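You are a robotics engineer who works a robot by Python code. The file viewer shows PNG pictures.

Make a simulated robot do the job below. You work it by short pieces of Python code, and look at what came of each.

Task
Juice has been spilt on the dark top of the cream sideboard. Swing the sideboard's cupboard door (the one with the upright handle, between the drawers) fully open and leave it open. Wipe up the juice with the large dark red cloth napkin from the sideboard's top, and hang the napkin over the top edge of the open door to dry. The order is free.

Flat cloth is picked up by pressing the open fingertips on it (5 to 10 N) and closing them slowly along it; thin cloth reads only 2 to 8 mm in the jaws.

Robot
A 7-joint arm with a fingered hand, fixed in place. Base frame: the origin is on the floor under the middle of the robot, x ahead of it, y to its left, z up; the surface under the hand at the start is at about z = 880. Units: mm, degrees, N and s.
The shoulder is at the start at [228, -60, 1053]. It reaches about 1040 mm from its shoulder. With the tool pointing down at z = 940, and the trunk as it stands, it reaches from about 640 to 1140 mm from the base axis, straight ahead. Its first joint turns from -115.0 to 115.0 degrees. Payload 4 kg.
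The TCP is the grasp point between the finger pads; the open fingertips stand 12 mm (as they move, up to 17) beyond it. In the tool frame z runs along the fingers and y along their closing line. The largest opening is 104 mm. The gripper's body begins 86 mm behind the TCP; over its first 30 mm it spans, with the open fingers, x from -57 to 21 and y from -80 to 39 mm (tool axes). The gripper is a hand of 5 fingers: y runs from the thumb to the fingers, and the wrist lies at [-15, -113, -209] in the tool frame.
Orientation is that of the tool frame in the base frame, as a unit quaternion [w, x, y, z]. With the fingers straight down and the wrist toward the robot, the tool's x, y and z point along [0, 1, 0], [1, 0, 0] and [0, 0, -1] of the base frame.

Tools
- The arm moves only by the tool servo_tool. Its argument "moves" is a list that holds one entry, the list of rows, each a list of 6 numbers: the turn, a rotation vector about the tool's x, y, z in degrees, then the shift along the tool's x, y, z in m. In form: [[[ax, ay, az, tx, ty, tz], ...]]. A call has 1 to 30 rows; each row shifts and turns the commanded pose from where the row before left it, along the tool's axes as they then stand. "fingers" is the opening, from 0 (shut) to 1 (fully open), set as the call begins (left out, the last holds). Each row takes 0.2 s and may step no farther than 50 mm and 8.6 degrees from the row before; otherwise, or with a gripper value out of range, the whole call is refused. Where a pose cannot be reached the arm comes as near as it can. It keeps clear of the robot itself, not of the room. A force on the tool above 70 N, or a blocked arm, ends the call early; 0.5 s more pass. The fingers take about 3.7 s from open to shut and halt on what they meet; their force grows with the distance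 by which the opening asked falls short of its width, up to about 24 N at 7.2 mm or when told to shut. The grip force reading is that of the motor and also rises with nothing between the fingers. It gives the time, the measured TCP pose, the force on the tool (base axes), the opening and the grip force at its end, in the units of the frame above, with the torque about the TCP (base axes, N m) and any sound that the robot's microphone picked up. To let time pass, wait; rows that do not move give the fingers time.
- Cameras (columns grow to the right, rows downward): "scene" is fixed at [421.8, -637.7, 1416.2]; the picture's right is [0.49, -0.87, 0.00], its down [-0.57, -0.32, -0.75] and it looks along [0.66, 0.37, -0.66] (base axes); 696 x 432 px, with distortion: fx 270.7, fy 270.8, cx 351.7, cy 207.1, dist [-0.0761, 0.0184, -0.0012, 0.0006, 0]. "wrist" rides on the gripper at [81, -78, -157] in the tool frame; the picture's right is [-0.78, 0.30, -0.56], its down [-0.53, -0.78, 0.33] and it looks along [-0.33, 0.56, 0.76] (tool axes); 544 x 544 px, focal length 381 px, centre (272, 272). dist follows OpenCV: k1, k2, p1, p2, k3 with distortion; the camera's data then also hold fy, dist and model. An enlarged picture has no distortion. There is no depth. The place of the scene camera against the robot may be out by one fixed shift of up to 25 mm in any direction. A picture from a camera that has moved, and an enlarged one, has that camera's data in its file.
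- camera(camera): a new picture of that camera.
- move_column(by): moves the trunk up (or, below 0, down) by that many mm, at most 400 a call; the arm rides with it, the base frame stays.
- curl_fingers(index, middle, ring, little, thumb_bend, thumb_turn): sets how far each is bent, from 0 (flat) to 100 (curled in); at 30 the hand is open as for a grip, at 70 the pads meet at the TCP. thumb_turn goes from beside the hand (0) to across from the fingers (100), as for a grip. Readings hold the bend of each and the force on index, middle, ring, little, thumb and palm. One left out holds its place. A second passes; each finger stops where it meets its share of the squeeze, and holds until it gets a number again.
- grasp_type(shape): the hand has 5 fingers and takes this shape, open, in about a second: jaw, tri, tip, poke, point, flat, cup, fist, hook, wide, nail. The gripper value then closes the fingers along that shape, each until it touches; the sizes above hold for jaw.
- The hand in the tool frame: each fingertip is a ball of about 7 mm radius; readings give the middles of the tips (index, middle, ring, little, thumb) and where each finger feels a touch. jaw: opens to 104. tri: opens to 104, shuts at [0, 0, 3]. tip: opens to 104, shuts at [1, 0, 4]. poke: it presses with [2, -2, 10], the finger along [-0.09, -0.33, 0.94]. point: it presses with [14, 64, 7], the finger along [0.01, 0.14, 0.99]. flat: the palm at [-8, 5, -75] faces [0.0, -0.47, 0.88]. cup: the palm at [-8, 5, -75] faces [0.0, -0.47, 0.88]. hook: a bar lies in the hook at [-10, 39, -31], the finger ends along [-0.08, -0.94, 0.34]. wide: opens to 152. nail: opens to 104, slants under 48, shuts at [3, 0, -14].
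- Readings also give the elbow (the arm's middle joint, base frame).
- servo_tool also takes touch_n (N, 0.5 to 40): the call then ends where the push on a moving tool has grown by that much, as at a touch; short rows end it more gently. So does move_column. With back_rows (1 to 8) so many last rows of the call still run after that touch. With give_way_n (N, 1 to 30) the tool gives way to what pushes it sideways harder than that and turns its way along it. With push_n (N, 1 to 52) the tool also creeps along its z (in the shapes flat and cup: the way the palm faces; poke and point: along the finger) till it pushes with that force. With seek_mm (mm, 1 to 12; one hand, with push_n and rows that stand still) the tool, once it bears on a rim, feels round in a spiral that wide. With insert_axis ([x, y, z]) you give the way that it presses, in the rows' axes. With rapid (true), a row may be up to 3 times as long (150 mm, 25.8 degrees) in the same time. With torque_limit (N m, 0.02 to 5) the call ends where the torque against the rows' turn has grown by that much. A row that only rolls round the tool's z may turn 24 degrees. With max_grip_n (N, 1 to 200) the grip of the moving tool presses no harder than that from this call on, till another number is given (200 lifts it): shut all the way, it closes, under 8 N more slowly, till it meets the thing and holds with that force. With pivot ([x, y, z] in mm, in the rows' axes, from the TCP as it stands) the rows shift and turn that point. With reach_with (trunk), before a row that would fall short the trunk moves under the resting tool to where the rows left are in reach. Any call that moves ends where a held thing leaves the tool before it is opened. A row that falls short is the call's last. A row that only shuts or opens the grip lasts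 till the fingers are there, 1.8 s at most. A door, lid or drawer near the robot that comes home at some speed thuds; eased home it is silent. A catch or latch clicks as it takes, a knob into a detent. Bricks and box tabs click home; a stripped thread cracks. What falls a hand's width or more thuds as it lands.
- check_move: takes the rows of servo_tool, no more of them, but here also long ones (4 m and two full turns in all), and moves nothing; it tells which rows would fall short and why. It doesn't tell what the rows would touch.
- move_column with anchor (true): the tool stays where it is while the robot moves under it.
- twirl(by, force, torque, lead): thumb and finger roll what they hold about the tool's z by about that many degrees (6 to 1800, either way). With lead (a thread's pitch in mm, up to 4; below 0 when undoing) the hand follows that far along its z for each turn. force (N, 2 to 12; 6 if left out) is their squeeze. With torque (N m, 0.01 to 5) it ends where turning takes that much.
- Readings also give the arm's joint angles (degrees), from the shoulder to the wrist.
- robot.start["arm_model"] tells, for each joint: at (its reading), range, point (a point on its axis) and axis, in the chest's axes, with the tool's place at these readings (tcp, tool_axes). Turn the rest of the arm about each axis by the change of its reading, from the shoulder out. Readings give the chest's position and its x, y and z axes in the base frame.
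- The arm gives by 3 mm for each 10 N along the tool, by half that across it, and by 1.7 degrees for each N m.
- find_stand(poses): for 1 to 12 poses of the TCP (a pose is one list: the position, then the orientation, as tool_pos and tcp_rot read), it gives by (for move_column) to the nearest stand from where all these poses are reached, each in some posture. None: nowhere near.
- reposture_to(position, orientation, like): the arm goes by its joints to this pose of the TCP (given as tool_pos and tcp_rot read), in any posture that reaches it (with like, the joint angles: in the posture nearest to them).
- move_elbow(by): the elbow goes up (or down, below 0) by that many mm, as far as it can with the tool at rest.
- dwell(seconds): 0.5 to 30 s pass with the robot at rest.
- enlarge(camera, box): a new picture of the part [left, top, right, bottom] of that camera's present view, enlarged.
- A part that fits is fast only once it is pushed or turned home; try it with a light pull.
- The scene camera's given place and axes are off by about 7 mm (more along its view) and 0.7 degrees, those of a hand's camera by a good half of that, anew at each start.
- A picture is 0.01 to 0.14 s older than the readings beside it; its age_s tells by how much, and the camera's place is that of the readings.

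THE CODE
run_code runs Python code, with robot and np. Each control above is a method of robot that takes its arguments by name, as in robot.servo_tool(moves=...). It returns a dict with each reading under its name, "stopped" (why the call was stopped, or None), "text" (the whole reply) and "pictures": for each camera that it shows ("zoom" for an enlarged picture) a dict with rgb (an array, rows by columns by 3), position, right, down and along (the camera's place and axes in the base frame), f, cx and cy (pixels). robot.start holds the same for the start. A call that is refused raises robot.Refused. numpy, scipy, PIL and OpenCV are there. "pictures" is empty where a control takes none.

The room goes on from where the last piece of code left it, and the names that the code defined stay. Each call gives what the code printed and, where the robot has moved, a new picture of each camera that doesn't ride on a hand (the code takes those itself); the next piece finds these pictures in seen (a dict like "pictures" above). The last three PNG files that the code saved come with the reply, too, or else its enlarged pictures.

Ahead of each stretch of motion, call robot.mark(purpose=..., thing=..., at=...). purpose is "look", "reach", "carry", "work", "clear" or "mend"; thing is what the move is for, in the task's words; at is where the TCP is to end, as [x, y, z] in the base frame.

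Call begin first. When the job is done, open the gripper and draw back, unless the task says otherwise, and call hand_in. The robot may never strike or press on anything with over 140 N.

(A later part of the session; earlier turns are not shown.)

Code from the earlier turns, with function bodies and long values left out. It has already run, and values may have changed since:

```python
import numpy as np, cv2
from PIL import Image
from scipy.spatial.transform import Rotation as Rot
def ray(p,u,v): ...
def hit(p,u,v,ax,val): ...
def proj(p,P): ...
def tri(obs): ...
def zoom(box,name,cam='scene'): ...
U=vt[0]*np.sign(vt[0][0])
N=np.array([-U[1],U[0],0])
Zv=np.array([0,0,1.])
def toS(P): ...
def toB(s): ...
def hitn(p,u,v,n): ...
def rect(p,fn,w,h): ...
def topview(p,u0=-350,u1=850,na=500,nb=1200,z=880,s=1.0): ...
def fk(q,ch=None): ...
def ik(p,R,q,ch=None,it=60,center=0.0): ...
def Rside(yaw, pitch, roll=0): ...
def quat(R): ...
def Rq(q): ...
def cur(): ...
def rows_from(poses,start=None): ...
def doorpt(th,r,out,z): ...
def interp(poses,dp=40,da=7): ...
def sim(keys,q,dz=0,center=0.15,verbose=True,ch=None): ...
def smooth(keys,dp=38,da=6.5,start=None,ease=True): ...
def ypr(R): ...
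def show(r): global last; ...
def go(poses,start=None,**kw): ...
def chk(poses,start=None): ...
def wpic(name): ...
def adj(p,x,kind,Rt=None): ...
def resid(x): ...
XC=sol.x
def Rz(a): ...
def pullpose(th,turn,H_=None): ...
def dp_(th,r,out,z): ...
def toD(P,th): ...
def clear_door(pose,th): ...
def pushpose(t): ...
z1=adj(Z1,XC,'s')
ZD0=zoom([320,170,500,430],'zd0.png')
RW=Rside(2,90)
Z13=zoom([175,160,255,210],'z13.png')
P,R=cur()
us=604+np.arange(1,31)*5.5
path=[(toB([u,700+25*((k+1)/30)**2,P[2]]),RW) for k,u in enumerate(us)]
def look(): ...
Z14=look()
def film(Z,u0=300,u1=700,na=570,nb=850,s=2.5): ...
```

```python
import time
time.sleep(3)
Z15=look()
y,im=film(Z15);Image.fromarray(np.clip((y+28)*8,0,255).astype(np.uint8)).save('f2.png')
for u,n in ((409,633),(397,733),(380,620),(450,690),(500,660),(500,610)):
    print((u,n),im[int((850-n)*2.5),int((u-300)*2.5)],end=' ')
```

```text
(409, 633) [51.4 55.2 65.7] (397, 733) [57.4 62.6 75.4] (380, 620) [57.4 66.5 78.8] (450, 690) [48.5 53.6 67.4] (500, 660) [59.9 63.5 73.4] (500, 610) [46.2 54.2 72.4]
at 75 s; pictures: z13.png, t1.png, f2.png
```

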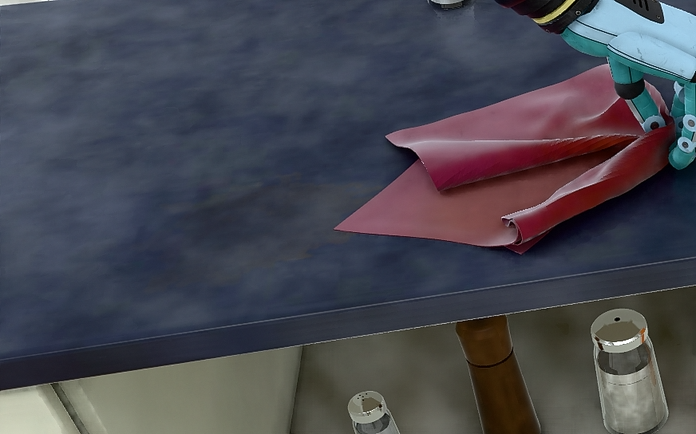

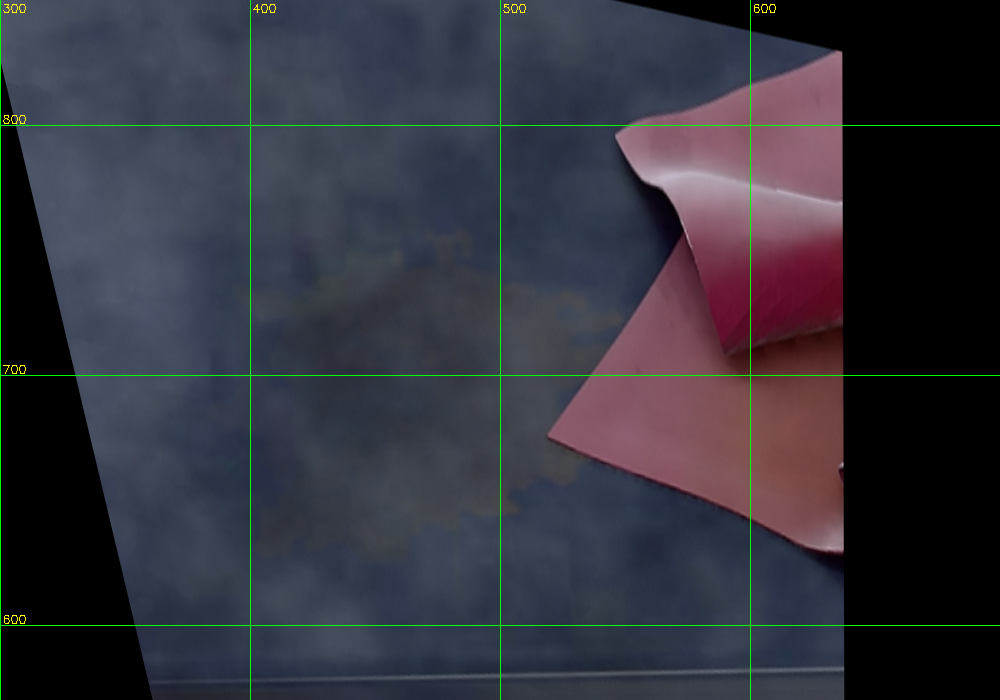

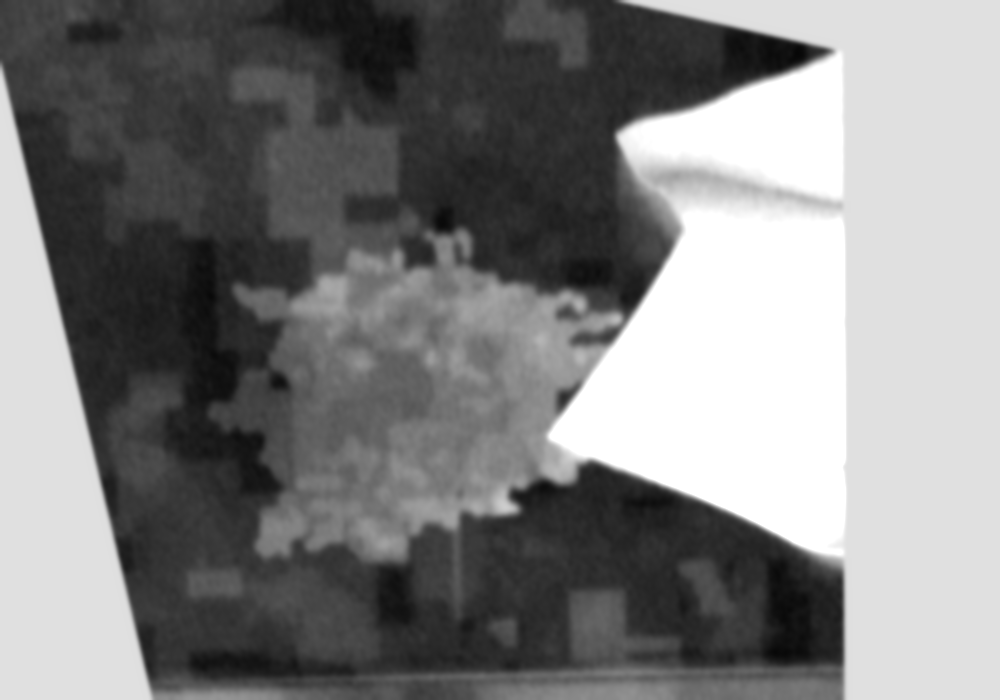

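```python
r=robot.dwell(seconds=4);show(r)
Z15=look()
y,im=film(Z15);Image.fromarray(np.clip((y+28)*8,0,255).astype(np.uint8)).save('f2.png')
for u,n in ((409,633),(397,733),(380,620),(450,690),(500,660),(500,610)):
    print((u,n),im[int((850-n)*2.5),int((u-300)*2.5)],end=' ')
```

```text
t 79.3 stop None | S [768.  722.4 891.8] yaw/pitch/roll [ 1.7 90.  -0.1] F [-1.9 -0.1  4.3] T [0.03, 0.03, 0.01] w 0.0 ff 23.6 [0.0, 0.1, 0.0, 0.0, 0.0, 0.0] 
    q [-15.5, 96.1, -55.3, 26.0, 28.2, 43.8, 56.1] elb [ 401.3  445.6 1215.3] chest [187.1, 0.2, 1281.2] {'mean force': [-1.55, 1.02, 4.41]}
(409, 633) [49.7 54.6 67.2] (397, 733) [55. 62. 76.] (380, 620) [57.1 66.1 78.8] (450, 690) [46.5 52.8 68.6] (500, 660) [57.8 62.2 75.2] (500, 610) [46.  54.3 72.7]
at 79 s; pictures: scene, z13.png, t1.png, f2.png
```

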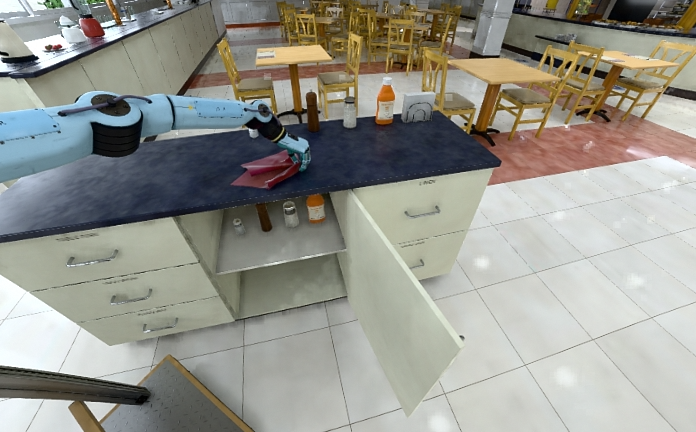

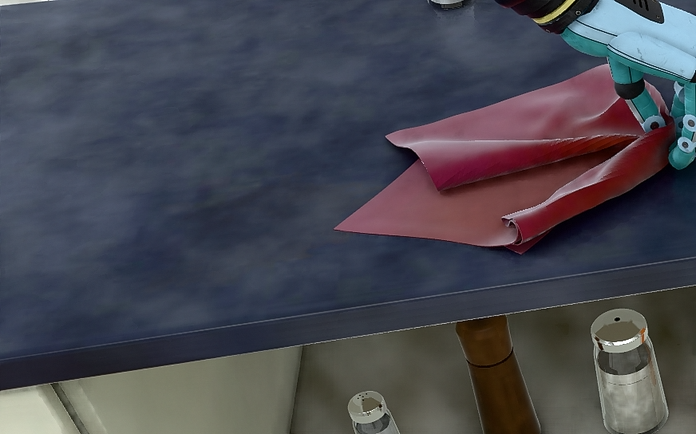

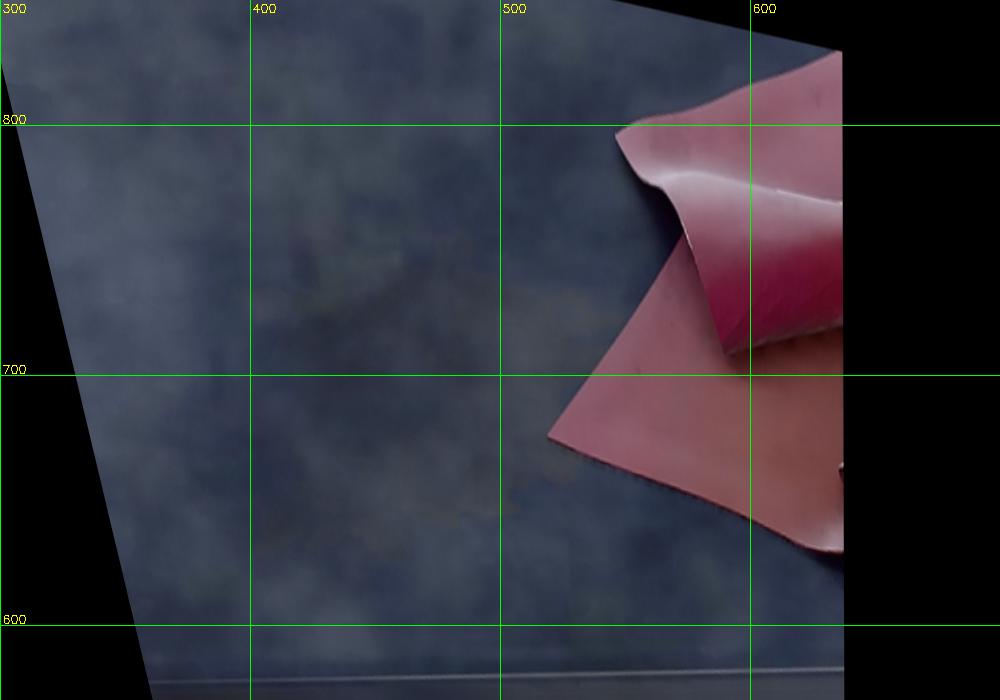

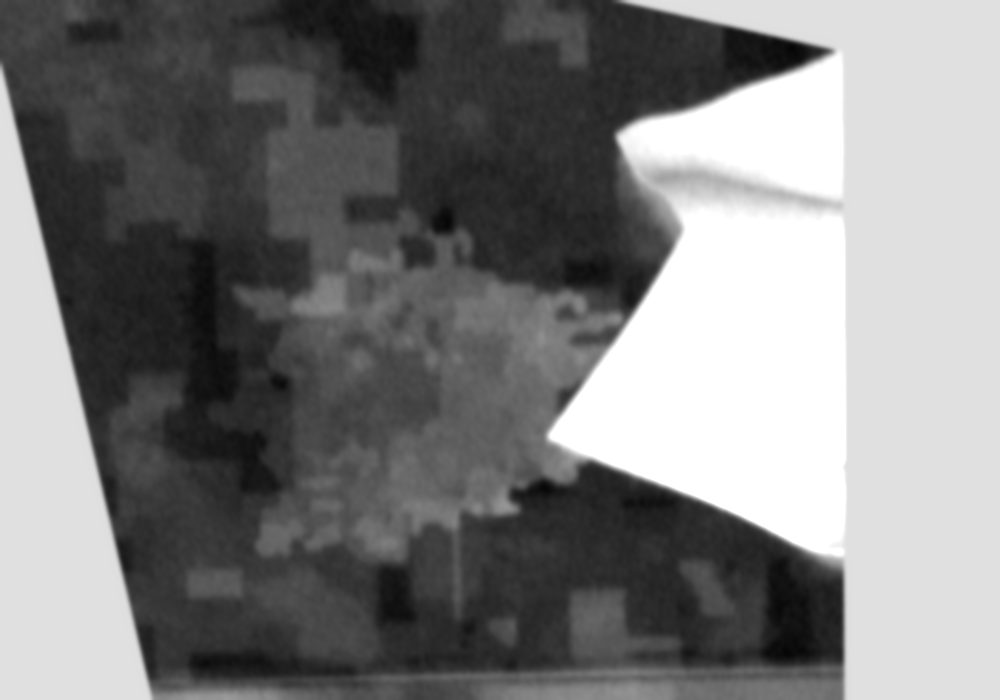

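```python
def Rdown(yaw,tilt): return Rside(yaw,90)@Rot.from_euler('x',-tilt,degrees=True).as_matrix()
P,R=cur()
p1=[(P+[0,0,6],R)]
keys=[(toB([765,705,990]),Rdown(4,3)),(toB([790,620,1115]),Rdown(8,10)),(toB([860,480,1150]),Rdown(11,15))]
path=p1+smooth(keys,dp=24,start=p1[-1]);chk(path+[(dp_(100,330,60,1140),Rdown(11,20)),(dp_(100,330,50,980),Rdown(11,20))])
robot.mark(purpose='carry',thing='large dark red cloth napkin',at=[float(x) for x in path[-1][0]])
r=go(path)
W14=wpic('w14.png')
Z16=zoom([260,70,420,230],'z16.png')
Z17=zoom([165,135,335,225],'z17.png')
```

```text
22 every row is in reach
t 84.6 stop None | S [ 858.3  481.4 1151.6] yaw/pitch/roll [ 10.9  90.5 -15.1] F [ 0.1 -1.1 -0.2] T [-0.02, 0.03, 0.02] w 0.0 ff 23.9 [0.1, 0.1, 0.1, 0.0, 0.1, 0.1] 
    q [-7.6, 49.5, -32.8, 88.6, 16.6, -0.8, 14.4] elb [ 393.3  360.7 1531.2] chest [187.2, -0.4, 1281.1] {"joints allow a turn about the tool's z of": [100.0, -130.0]}
at 85 s; pictures: scene, w14.png, z16.png, z17.png
```

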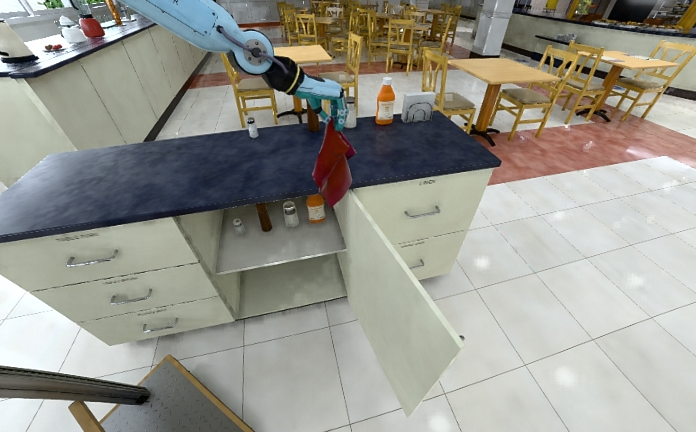

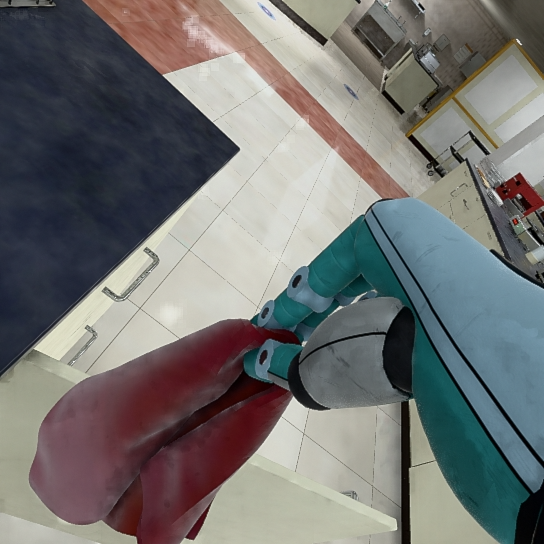

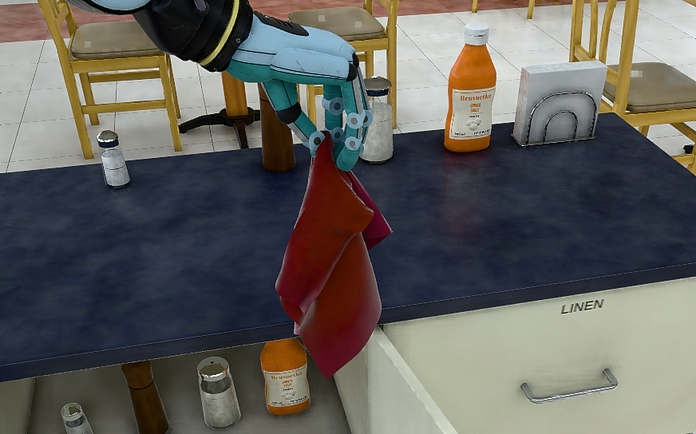

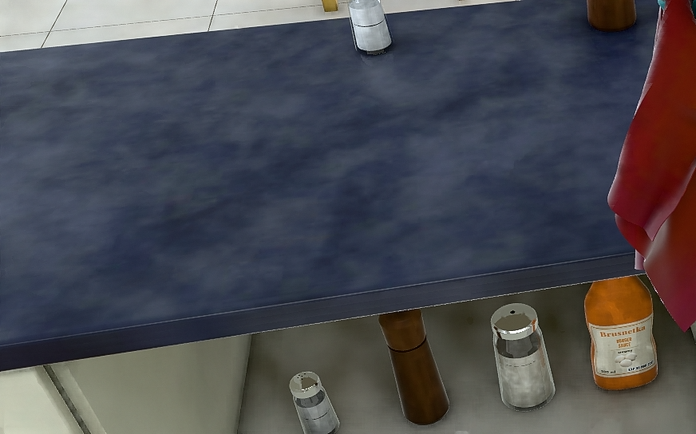

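```python
z16=adj(Z16,XC,'s')
for uv in ((330,379),(276,290),(392,232),(296,333),(333,160)): print(uv,hitn(z16,*uv,440),hitn(z16,*uv,480),hitn(z16,*uv,520))
w14=adj(W14,XC,'w');print('door',toD(np.array([hit(w14,u,v,2,845) for u,v in((396,520),(396,530),(258,455),(35,349))]),100))
keys=[(dp_(100,290,55,1135),Rdown(11,25)),(dp_(100,330,92,1060),Rdown(11,30)),(dp_(100,330,80,970),Rdown(11,30)),(dp_(100,330,45,950),Rdown(11,30))]
path=smooth(keys,dp=24);chk(path+[(dp_(100,330,-100,850),Rdown(11,30)),(dp_(100,330,-50,764),Rdown(11,30))])
```

```text
(330, 379) [835.3 440.  905.9] [841.3 480.  870. ] [847.3 520.  834.1]
(276, 290) [ 787.4  440.  1030.4] [ 790.  480. 1003.] [792.7 520.  975.7]
(392, 232) [ 901.7  440.  1079.2] [ 912.3  480.  1055.2] [ 922.8  520.  1031.2]
(296, 333) [802.9 440.  975.1] [806.6 480.  944. ] [810.4 520.  912.9]
(333, 160) [ 847.7  440.  1156.5] [ 854.6  480.  1137.9] [ 861.4  520.  1119.3]
door [[593.5   1.2 845. ]
 [591.1 -13.  845. ]
 [314.8   1.4 845. ]
 [ 12.3   2.4 845. ]]
23 every row is in reach
at 87 s; pictures: scene
```

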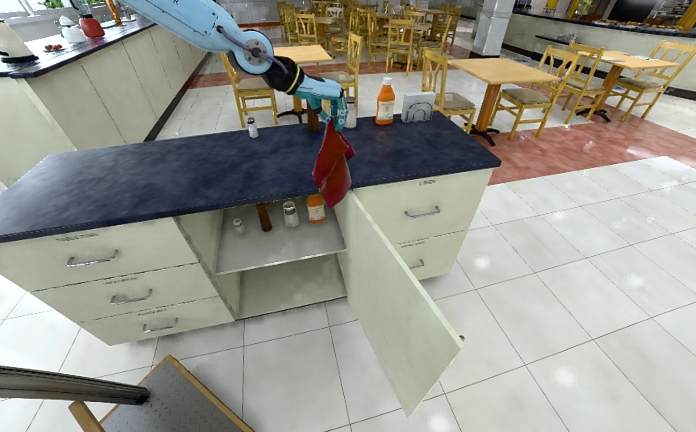

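```python
keys=[(dp_(100,280,55,1145),Rdown(11,25)),(dp_(100,330,92,1070),Rdown(11,30)),(dp_(100,330,82,975),Rdown(11,30)),(dp_(100,330,45,950),Rdown(11,30))]
path=smooth(keys,dp=24)
robot.mark(purpose='carry',thing='large dark red cloth napkin',at=[float(x) for x in dp_(100,330,-50,764)])
r=go(path)
print(toD(cur()[0],100))
W15=wpic('w15.png')
Z18=zoom([330,170,480,330],'z18.png')
```

```text
t 91.3 stop None | S [1041.   293.2  947.5] yaw/pitch/roll [ 10.9  89.6 -30.1] F [ 0.6 -0.1 -0.3] T [-0.03, -0.02, -0.02] w 0.0 ff 23.7 [0.0, 0.0, 0.1, 0.1, 0.0, 0.0] 
    q [32.1, 76.4, -4.2, 65.5, 0.8, -29.0, 4.2] elb [ 585.6  194.8 1341.5] chest [188.4, -0.2, 1281.0] {"joints allow a turn about the tool's z of": [90.0, -80.0]}
[[328.2  47.2 947.5]]
at 92 s; pictures: scene, w15.png, z18.png
```

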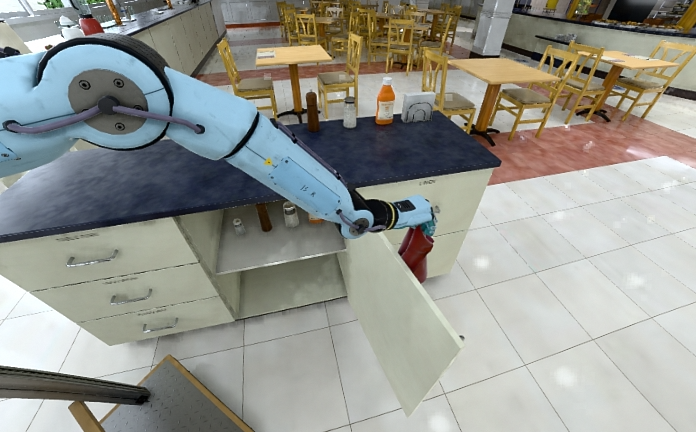

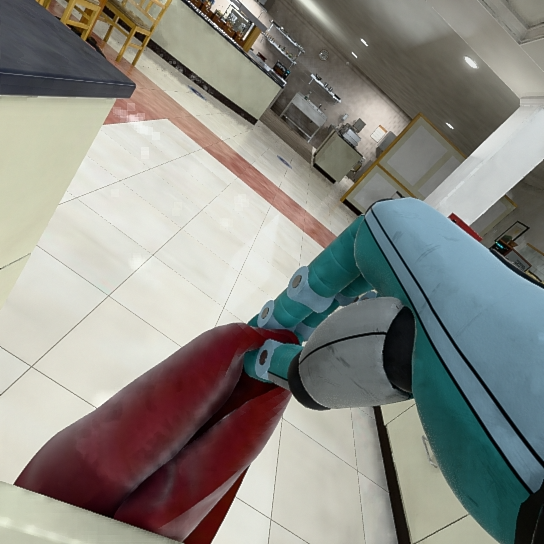

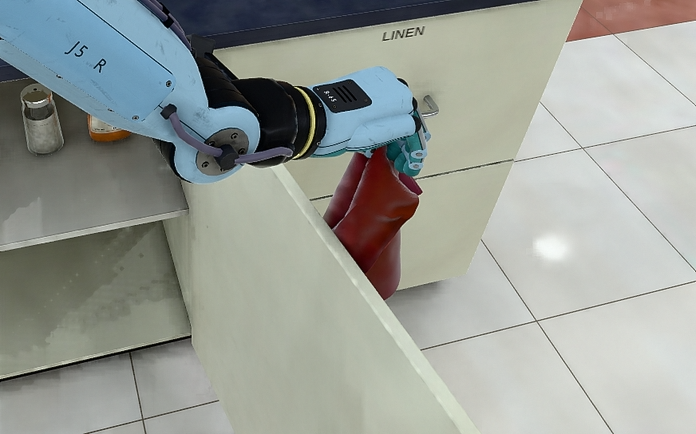

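```python
RH=Rdown(11,30)
keys=[(dp_(100,330,o,z),RH) for o,z in ((-10,940),(-62,915),(-92,862),(-86,815))]
path=smooth(keys,dp=15)
r=go(path)
print(toD(cur()[0],100))
W16=wpic('w16.png')
Z19=zoom([330,190,480,350],'z19.png')
```

```text
t 98.6 stop None | S [909.9 263.  819.1] yaw/pitch/roll [ 11.1  90.1 -29.7] F [-0.   0.1  0. ] T [0.03, 0.05, 0.01] w 0.0 ff 24.5 [0.1, 0.1, 0.0, 0.0, 0.1, 0.0] 
    q [31.1, 82.2, -4.4, 84.3, 2.1, -53.1, 4.1] elb [ 582.9  204.1 1301.3] chest [188.3, 0.0, 1281.0] {"joints allow a turn about the tool's z of": [340.0, -350.0]}
[[332.3 -87.3 819.1]]
at 99 s; pictures: scene, w16.png, z19.png
```

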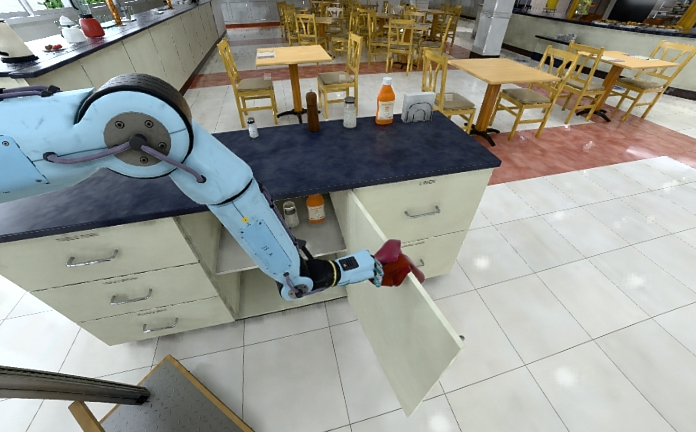

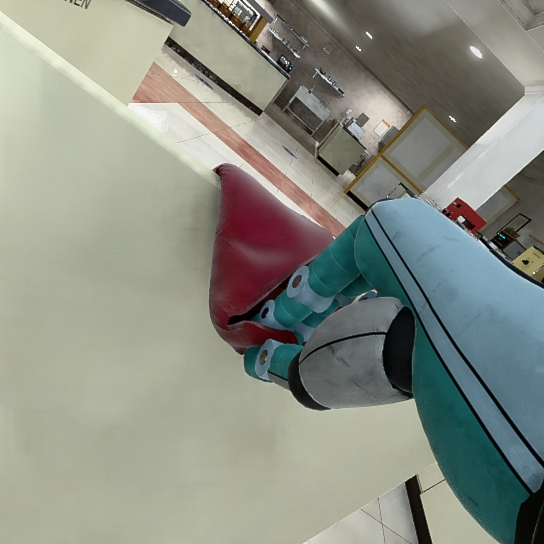

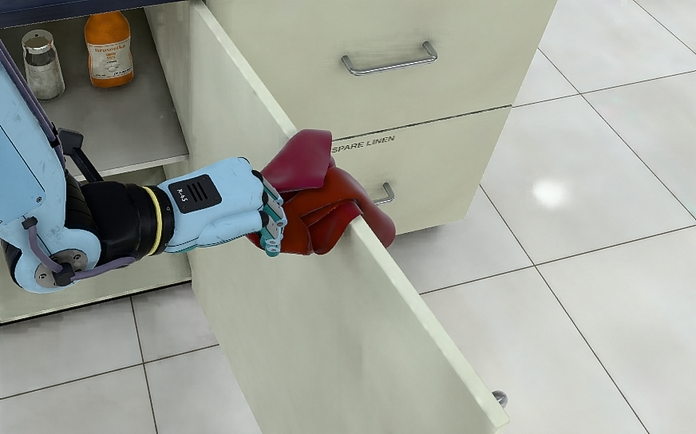

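```python
keys=[(dp_(100,331,o,z),RH) for o,z in ((-72,797),(-52,785))]
path=smooth(keys,dp=12)
r=go(path)
print(toD(cur()[0],100))
W17=wpic('w17.png')
Z20=zoom([355,225,455,305],'z20.png')
```

```text
t 100.4 stop None | S [942.9 269.5 783. ] yaw/pitch/roll [ 11.3  90.4 -30. ] F [-0.9 -0.4 -0.8] T [-0.01, 0.0, -0.01] w 0.0 ff 23.4 [0.1, 0.1, 0.1, 0.0, 0.0, 0.0] 
    q [31.5, 89.2, -4.5, 71.6, 2.4, -47.7, 3.7] elb [ 583.4  201.1 1249.3] chest [188.3, -0.1, 1281.0] {"joints allow a turn about the tool's z of": [130.0, -120.0]}
[[332.4 -53.7 783. ]]
at 101 s; pictures: scene, w17.png, z20.png
```

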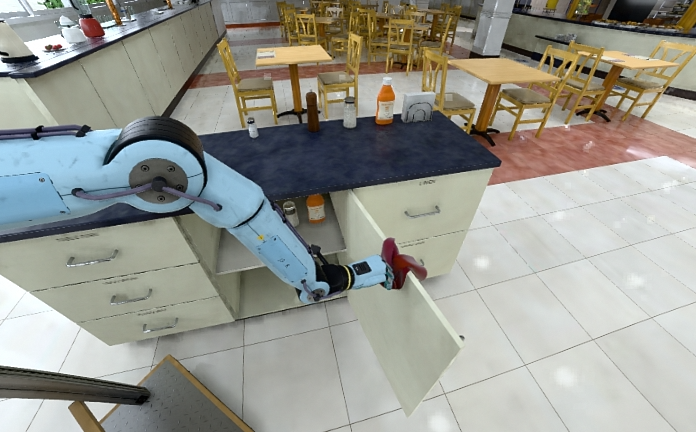

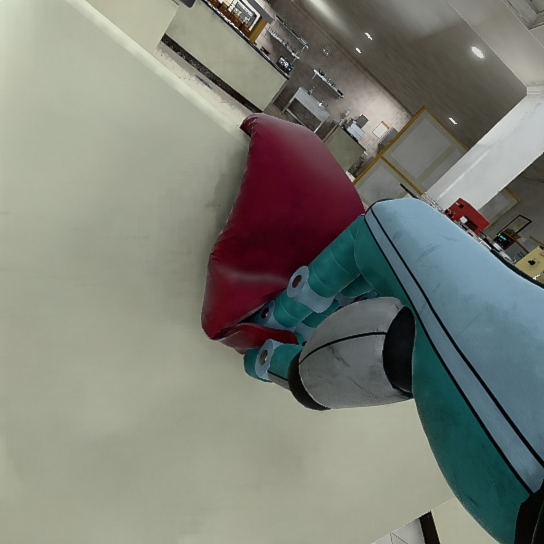

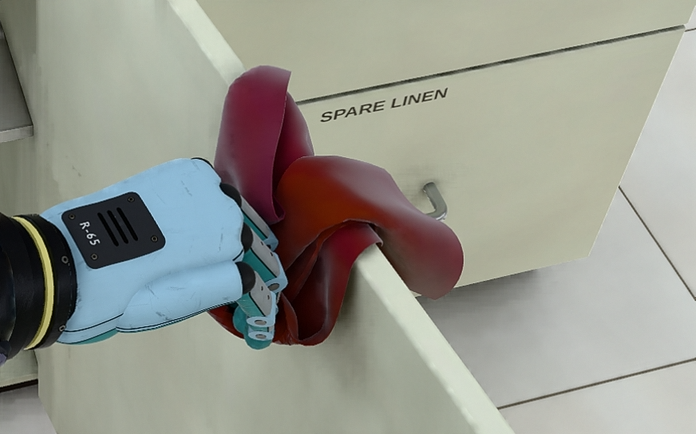

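```python
a_=np.radians(101.2);DR=toB([-np.cos(a_),-np.sin(a_),0]);DO=toB([np.sin(a_),-np.cos(a_),0]);HB=toB([931,606,0])
def hitd(p,u,v,ax,val):
    o,d=ray(p,u,v);a=(DR,DO,Zv)[ax];return toD(o+d*(val-(o-HB)@a)/(d@a),100)[0]
z20=adj(Z20,XC,'s');w17=adj(W17,XC,'w');z19=adj(Z19,XC,'s');z18=adj(Z18,XC,'s');w15=adj(W15,XC,'w')
print('top crossing',hitd(z20,236,80,2,845),hitd(z20,367,252,2,845),hitd(w17,243,125,1,-12))
print('inner bulge',hitd(w17,205,330,1,-17),hitd(w17,205,330,1,-30),hitd(z20,315,345,1,-17),hitd(z20,315,345,1,-35),hitd(z20,315,345,1,-50))
for r_ in (330,360,390): print(r_,'outer fold',hitd(z20,440,298,0,r_),hitd(z20,463,255,0,r_),hitd(z20,385,172,0,r_),hitd(z20,310,157,0,r_))
print('before fold',hitd(w15,14,483,2,845),hitd(w15,212,542,2,845))
Z21=zoom([372,230,438,296],'z21.png')
im=Z21['rgb'].astype(float)/255;Image.fromarray((im**0.55*255).astype(np.uint8)).resize((1392,868),Image.LANCZOS).save('z21.png')
WZ2=zoom([170,100,430,400],'wz.png','wrist')
im=WZ2['rgb'].astype(float)/255;Image.fromarray((im**0.55*255).astype(np.uint8)).save('wz.png')
im=Z16['rgb'][100:400,230:450].astype(float)/255;Image.fromarray((im**0.55*255).astype(np.uint8)).resize((660,900),Image.LANCZOS).save('z16b.png')
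```

```text
top crossing [263.8 -15.3 845. ] [386.5 -13.1 845. ] [262.  -12.  850.1]
inner bulge [314.1 -17.  743.2] [309.5 -30.  752.8] [369.9 -17.  741.4] [389.  -35.  781.6] [405.  -50.  815.1]
330 outer fold [330.  114.1 648.9] [330.  122.1 689.9] [330.   42.  812.4] [330.  -11.  852.2]
360 outer fold [360.   78.2 712.6] [360.   85.6 750.3] [360.   12.  862.7] [360.  -36.6 899.3]
390 outer fold [390.   42.4 776.3] [390.   49.1 810.6] [390.  -17.9 913. ] [390.  -62.3 946.3]
before fold [262.    4.7 845. ] [366.9   8.9 845. ]
at 101 s; pictures: z21.png, wz.png, z16b.png
```

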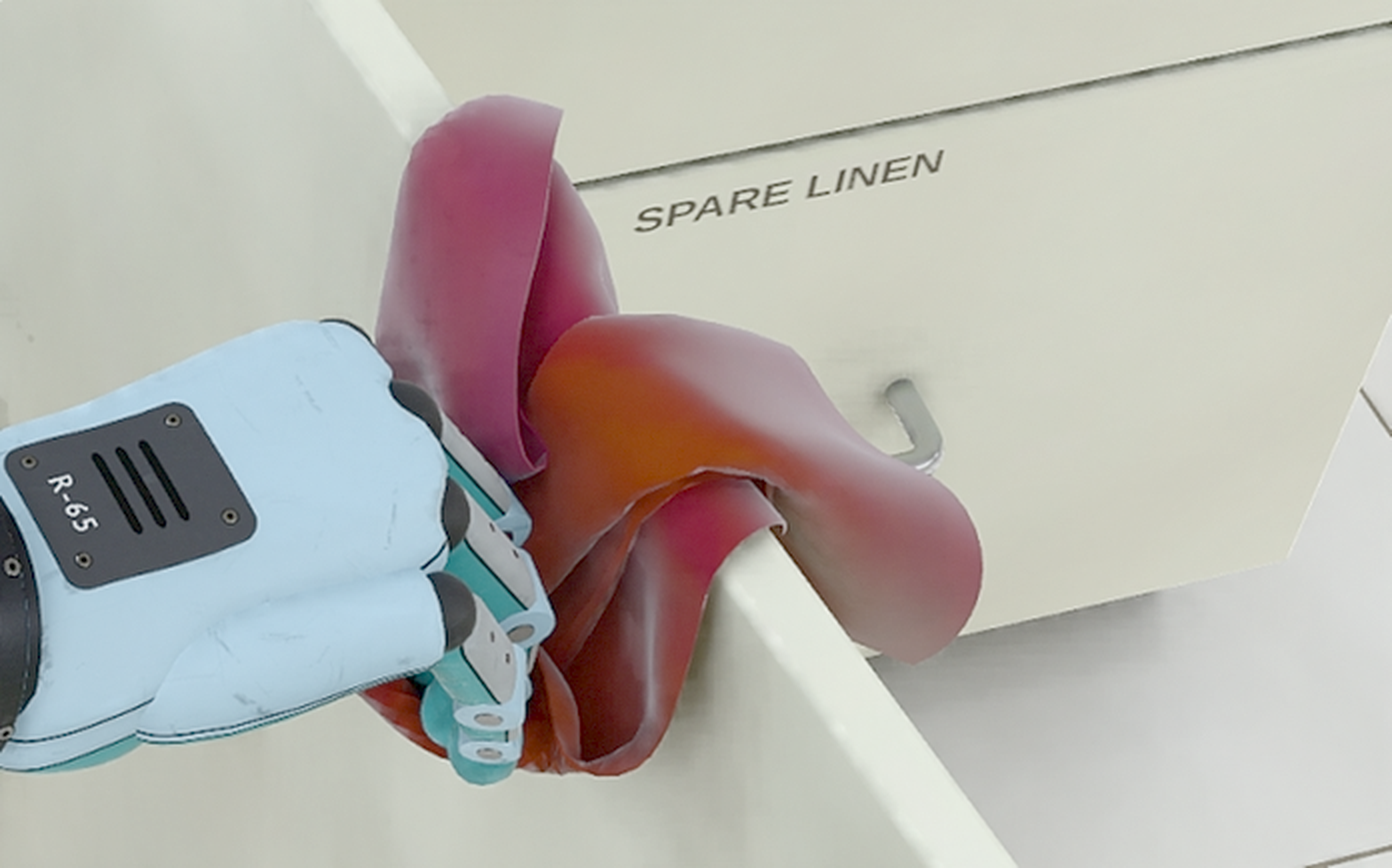

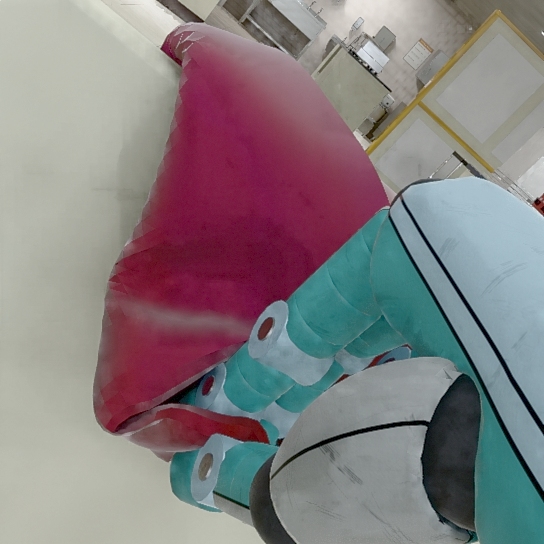

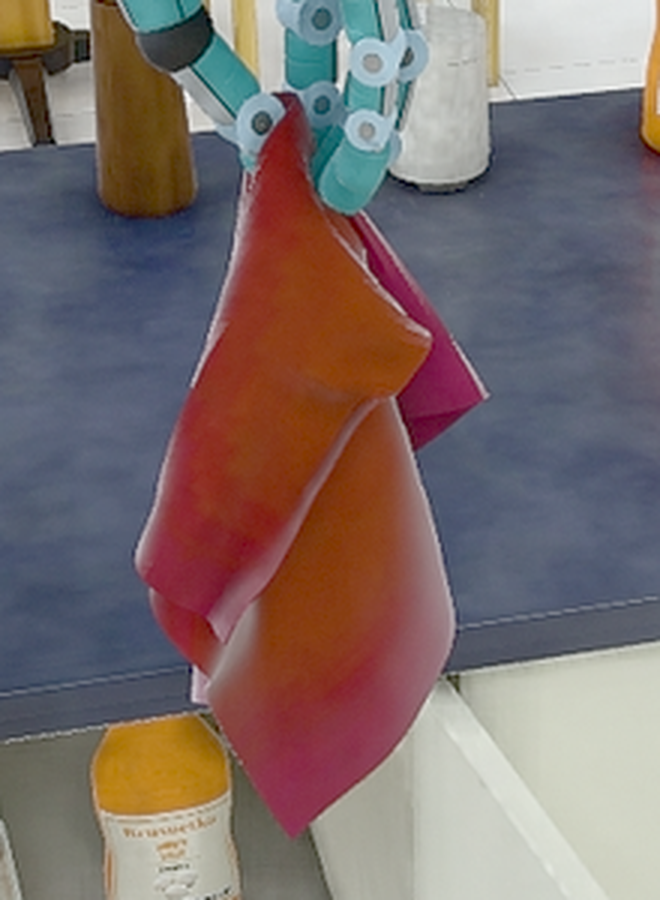

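```python
keys=[(dp_(100,331,o,z),RH) for o,z in ((-85,840),(-62,915),(-5,955),(42,945),(40,905))]
path=smooth(keys,dp=19)
robot.mark(purpose='mend',thing='large dark red cloth napkin',at=[float(x) for x in path[-1][0]])
r=go(path)
print(toD(cur()[0],100))
W18=wpic('w18.png')
def zl(box,name):
    Z=zoom(box,name);im=Z['rgb'].astype(float)/255;Image.fromarray((im**0.65*255).astype(np.uint8)).resize((1044,651),Image.LANCZOS).save(name);return Z
Z22=zl([355,215,465,305],'z22.png')
```

```text
t 104.8 stop None | S [1035.4  290.4  903.4] yaw/pitch/roll [ 11.   89.8 -30.2] F [-0.4 -0.4  1.3] T [0.02, -0.01, -0.01] w 0.0 ff 24.3 [0.0, 0.0, 0.1, 0.1, 0.0, 0.1] 
    q [31.8, 81.3, -5.1, 62.2, 1.2, -30.7, 4.8] elb [ 583.8  199.2 1305.9] chest [188.4, -0.1, 1281.0] {"joints allow a turn about the tool's z of": [90.0, -80.0]}
[[329.9  41.1 903.4]]
at 105 s; pictures: scene, w18.png, z22.png
```

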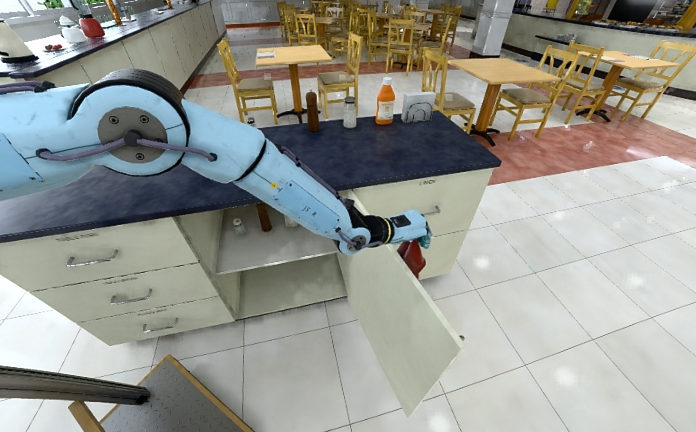

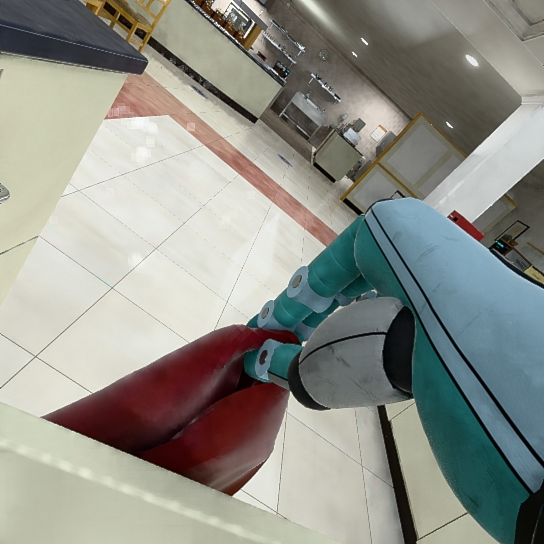

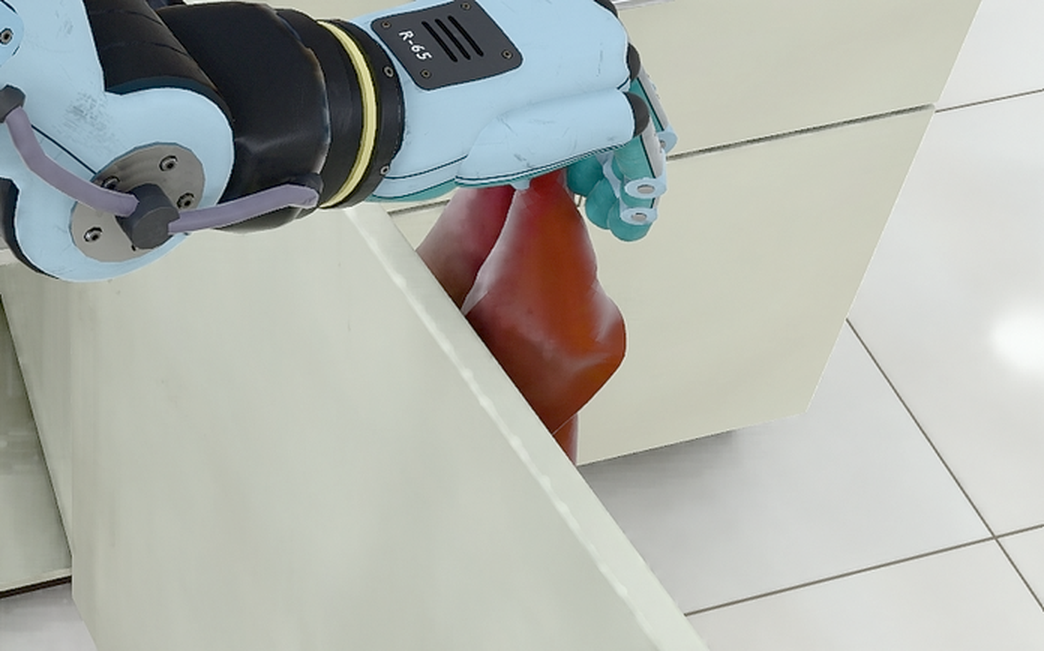

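```python
keys=[(dp_(100,331,o,z),RH) for o,z in ((0,900),(-38,884),(-60,854),(-56,828))]
path=smooth(keys,dp=14)
robot.mark(purpose='carry',thing='large dark red cloth napkin',at=[float(x) for x in path[-1][0]])
r=go(path)
print(toD(cur()[0],100))
W19=wpic('w19.png')
Z23=zl([355,225,455,305],'z23.png')
```

```text
t 109.0 stop None | S [940.  270.5 827.5] yaw/pitch/roll [ 10.5  89.9 -30.2] F [ 0.9 -0.3  0.9] T [0.0, -0.01, -0.02] w 0.0 ff 24.4 [0.0, 0.0, 0.1, 0.1, 0.0, 0.0] 
    q [30.7, 82.8, -5.0, 78.9, 2.9, -48.6, 4.5] elb [ 584.5  207.5 1296.9] chest [188.3, 0.0, 1281.0] {"joints allow a turn about the tool's z of": [160.0, -150.0]}
[[330.9 -56.3 827.5]]
at 109 s; pictures: scene, w19.png, z23.png
```

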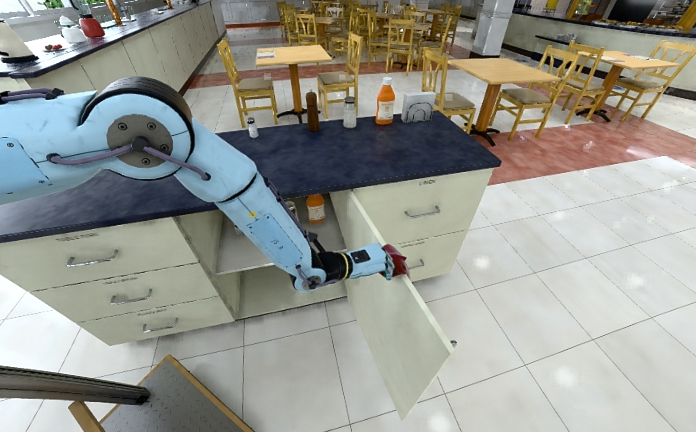

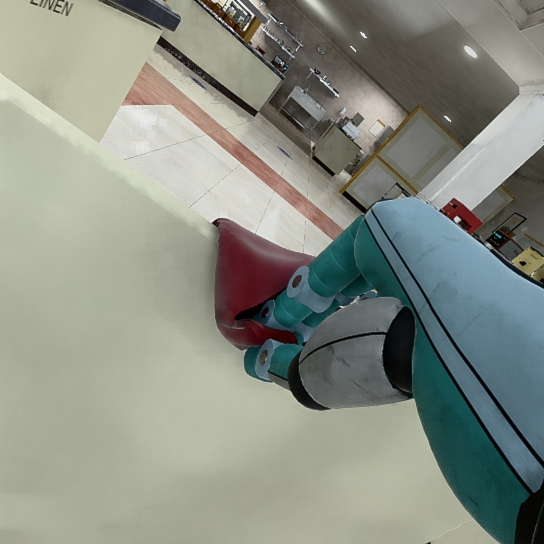

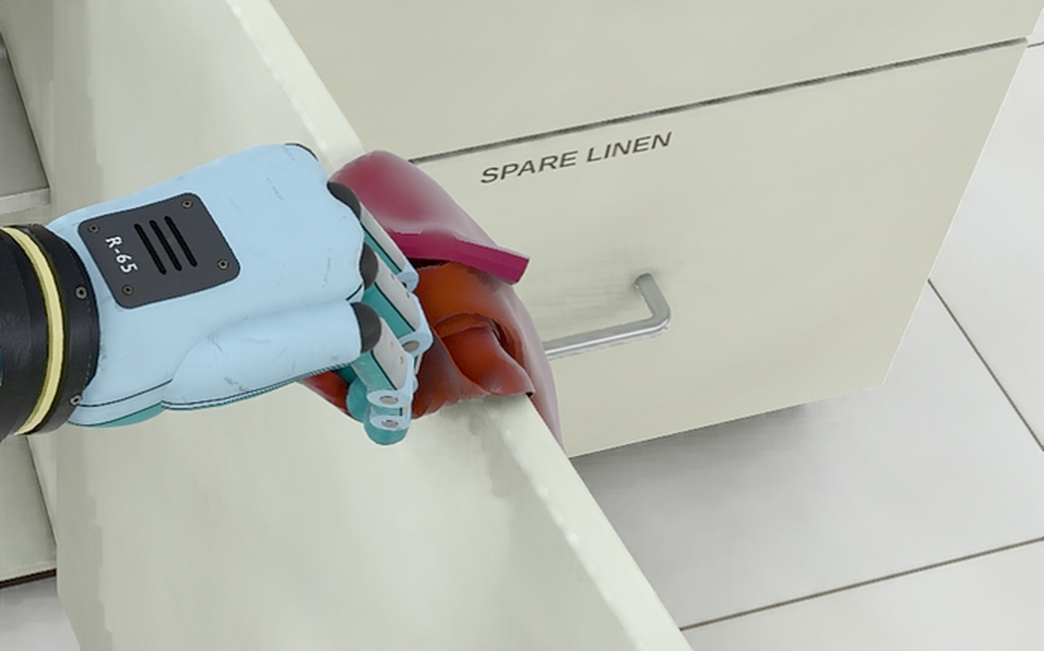

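```python
ZD1=zoom([420,310,490,370],'zd1.png')
zd0=adj(ZD0,XC,'s');z23=adj(Z23,XC,'s');w19=adj(W19,XC,'w')
print('ref corner',hitd(zd0,434,285,2,845))
print('now',hitd(z23,697,651,2,845),hitd(z23,272,0,2,845)) if False else None
print('outer edge now',hitd(z23,697/1.5,651/1.5,2,845),hitd(z23,272/1.5,0,2,845))
print('outer edge before',hitd(z20,513,434,2,845),hitd(z20,192,0,2,845))
print('bulge',hitd(w19,225,340,1,-32),hitd(w19,225,340,1,-45))
```

```text
ref corner [595.3  -9.8 845. ]
outer edge now [483.2 -27.5 845. ] [197.6 -13.3 845. ]
outer edge before [492.   -8.3 845. ] [200.1  -7.7 845. ]
bulge [321.9 -32.  799. ] [316.2 -45.  808.6]
at 109 s; pictures: zd1.png
```

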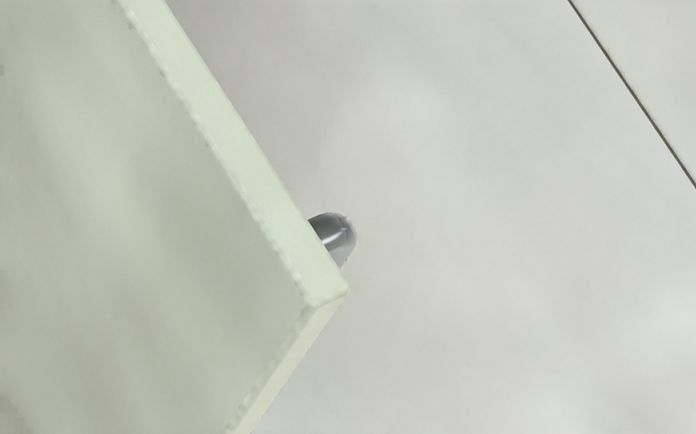

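```python
path=[(dp_(100,331,o,z),RH) for o,z in ((-56,823),(-55,818),(-53,813),(-50,809),(-46,807),(-42,807),(-38,807),(-35,807),(-32,807),(-29,807),(-26,807),(-24,807))]
robot.mark(purpose='work',thing='cupboard door',at=[float(x) for x in path[-3][0]])
r=go(path,touch_n=3)
print(toD(cur()[0],100))
W20=wpic('w20.png')
Z24=zl([355,225,455,305],'z24.png')
ZD2=zoom([320,170,500,430],'zd2.png')
```

```text
t 111.8 stop stopped in row 9: the force on the tool changed by as much as was asked; the commanded pose now lies on the row's line, as far along as the tool got | S [957.9 273.5 806.8] yaw/pitch/roll [ 11.   89.9 -30.2] F [-1.6 -0.   0.6] T [-0.04, -0.05, -0.04] w 0.0 ff 23.6 [0.0, 0.0, 0.0, 0.0, 0.0, 0.1] 
    q [31.2, 86.8, -5.0, 71.7, 2.3, -45.5, 4.6] elb [ 586.4  204.  1269.8] chest [188.2, 0.0, 1281.0] {"joints allow a turn about the tool's z of": [120.0, -110.0], 'stopped in row 9': "the force on the tool changed by as much as was asked; the commanded pose now lies on the row's line, as far along as the tool got"}
[[331.4 -38.2 806.8]]
at 112 s; pictures: scene, w20.png, z24.png, zd2.png
```

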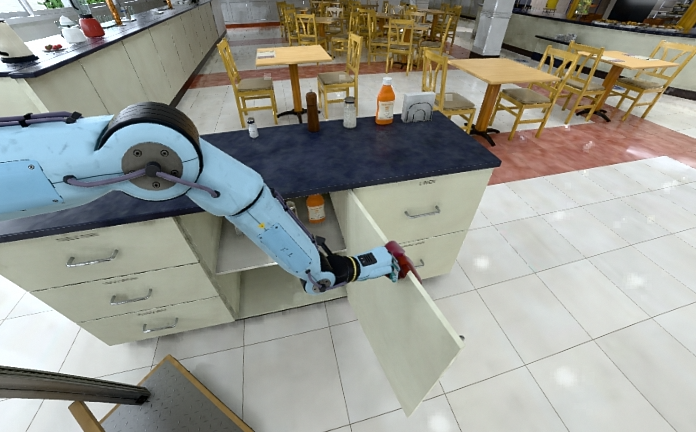

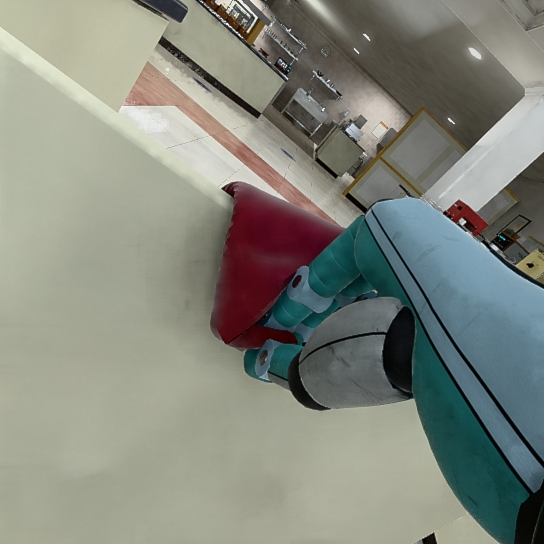

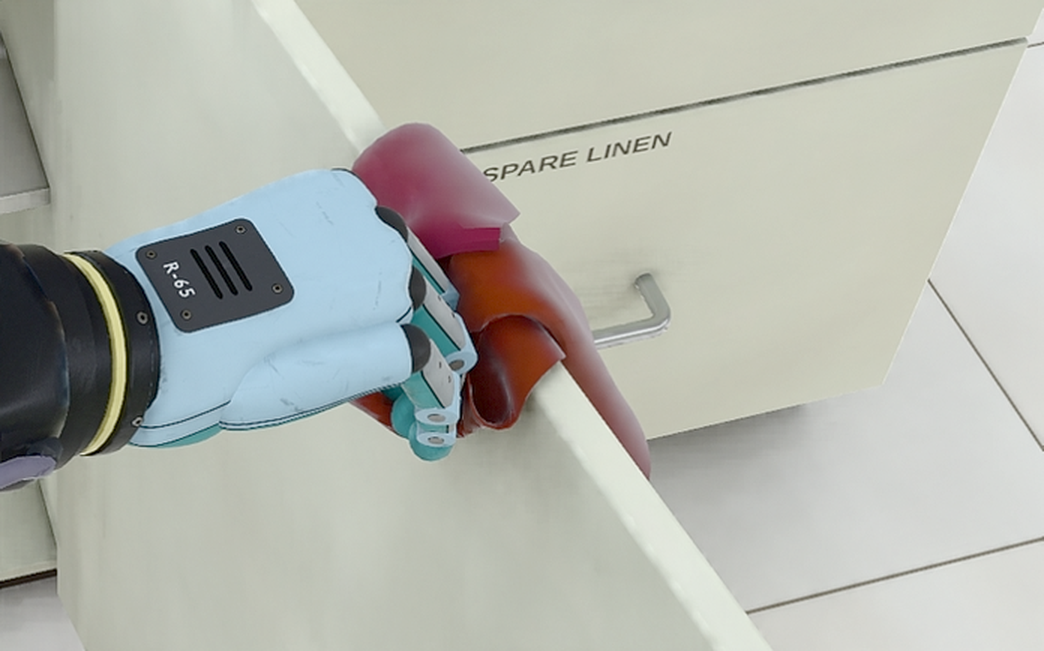

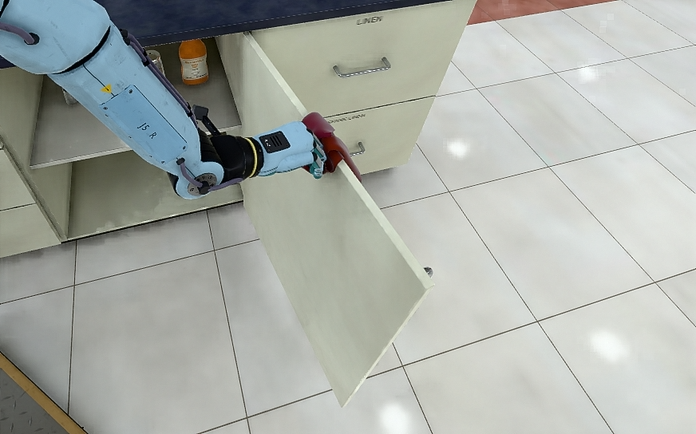

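```python
w20=adj(W20,XC,'w');print('bulge',hitd(w20,222,343,1,-17),hitd(w20,222,343,1,-28))
robot.mark(purpose='clear',thing='large dark red cloth napkin',at=[float(x) for x in dp_(100,331,-250,920)])
r=robot.curl_fingers(thumb_bend=42);show(r)
print(r['fingertips'],r['bend'])
W21=wpic('w21.png')
Z25=zl([355,225,455,305],'z25.png')
```

```text
bulge [319.2 -17.  781. ] [314.5 -28.  789.3]
t 113.2 stop None | S [958.2 273.5 806.7] yaw/pitch/roll [ 11.   89.9 -30.1] F [ 0.4 -0.8  0. ] T [0.0, 0.05, 0.02] w 15.6 ff 0.0 [0.1, 0.0, 0.0, 0.0, 0.0, 0.0] 
    q [31.2, 86.8, -5.0, 71.6, 2.2, -45.3, 4.6] elb [ 586.4  204.  1269.8] chest [188.3, -0.1, 1281.0] {'mean force': [-0.34, 0.4, 0.11]}
[[3.9, -16.7, -5.1], [-10.2, -8.3, -2.0], [-27.1, 0.1, 0.0], [-42.5, 3.0, -11.4], [-7.6, -44.8, 3.5]] [77.0, 75.0, 72.0, 72.0, 49.0, 100.0]
at 114 s; pictures: scene, w21.png, z25.png
```

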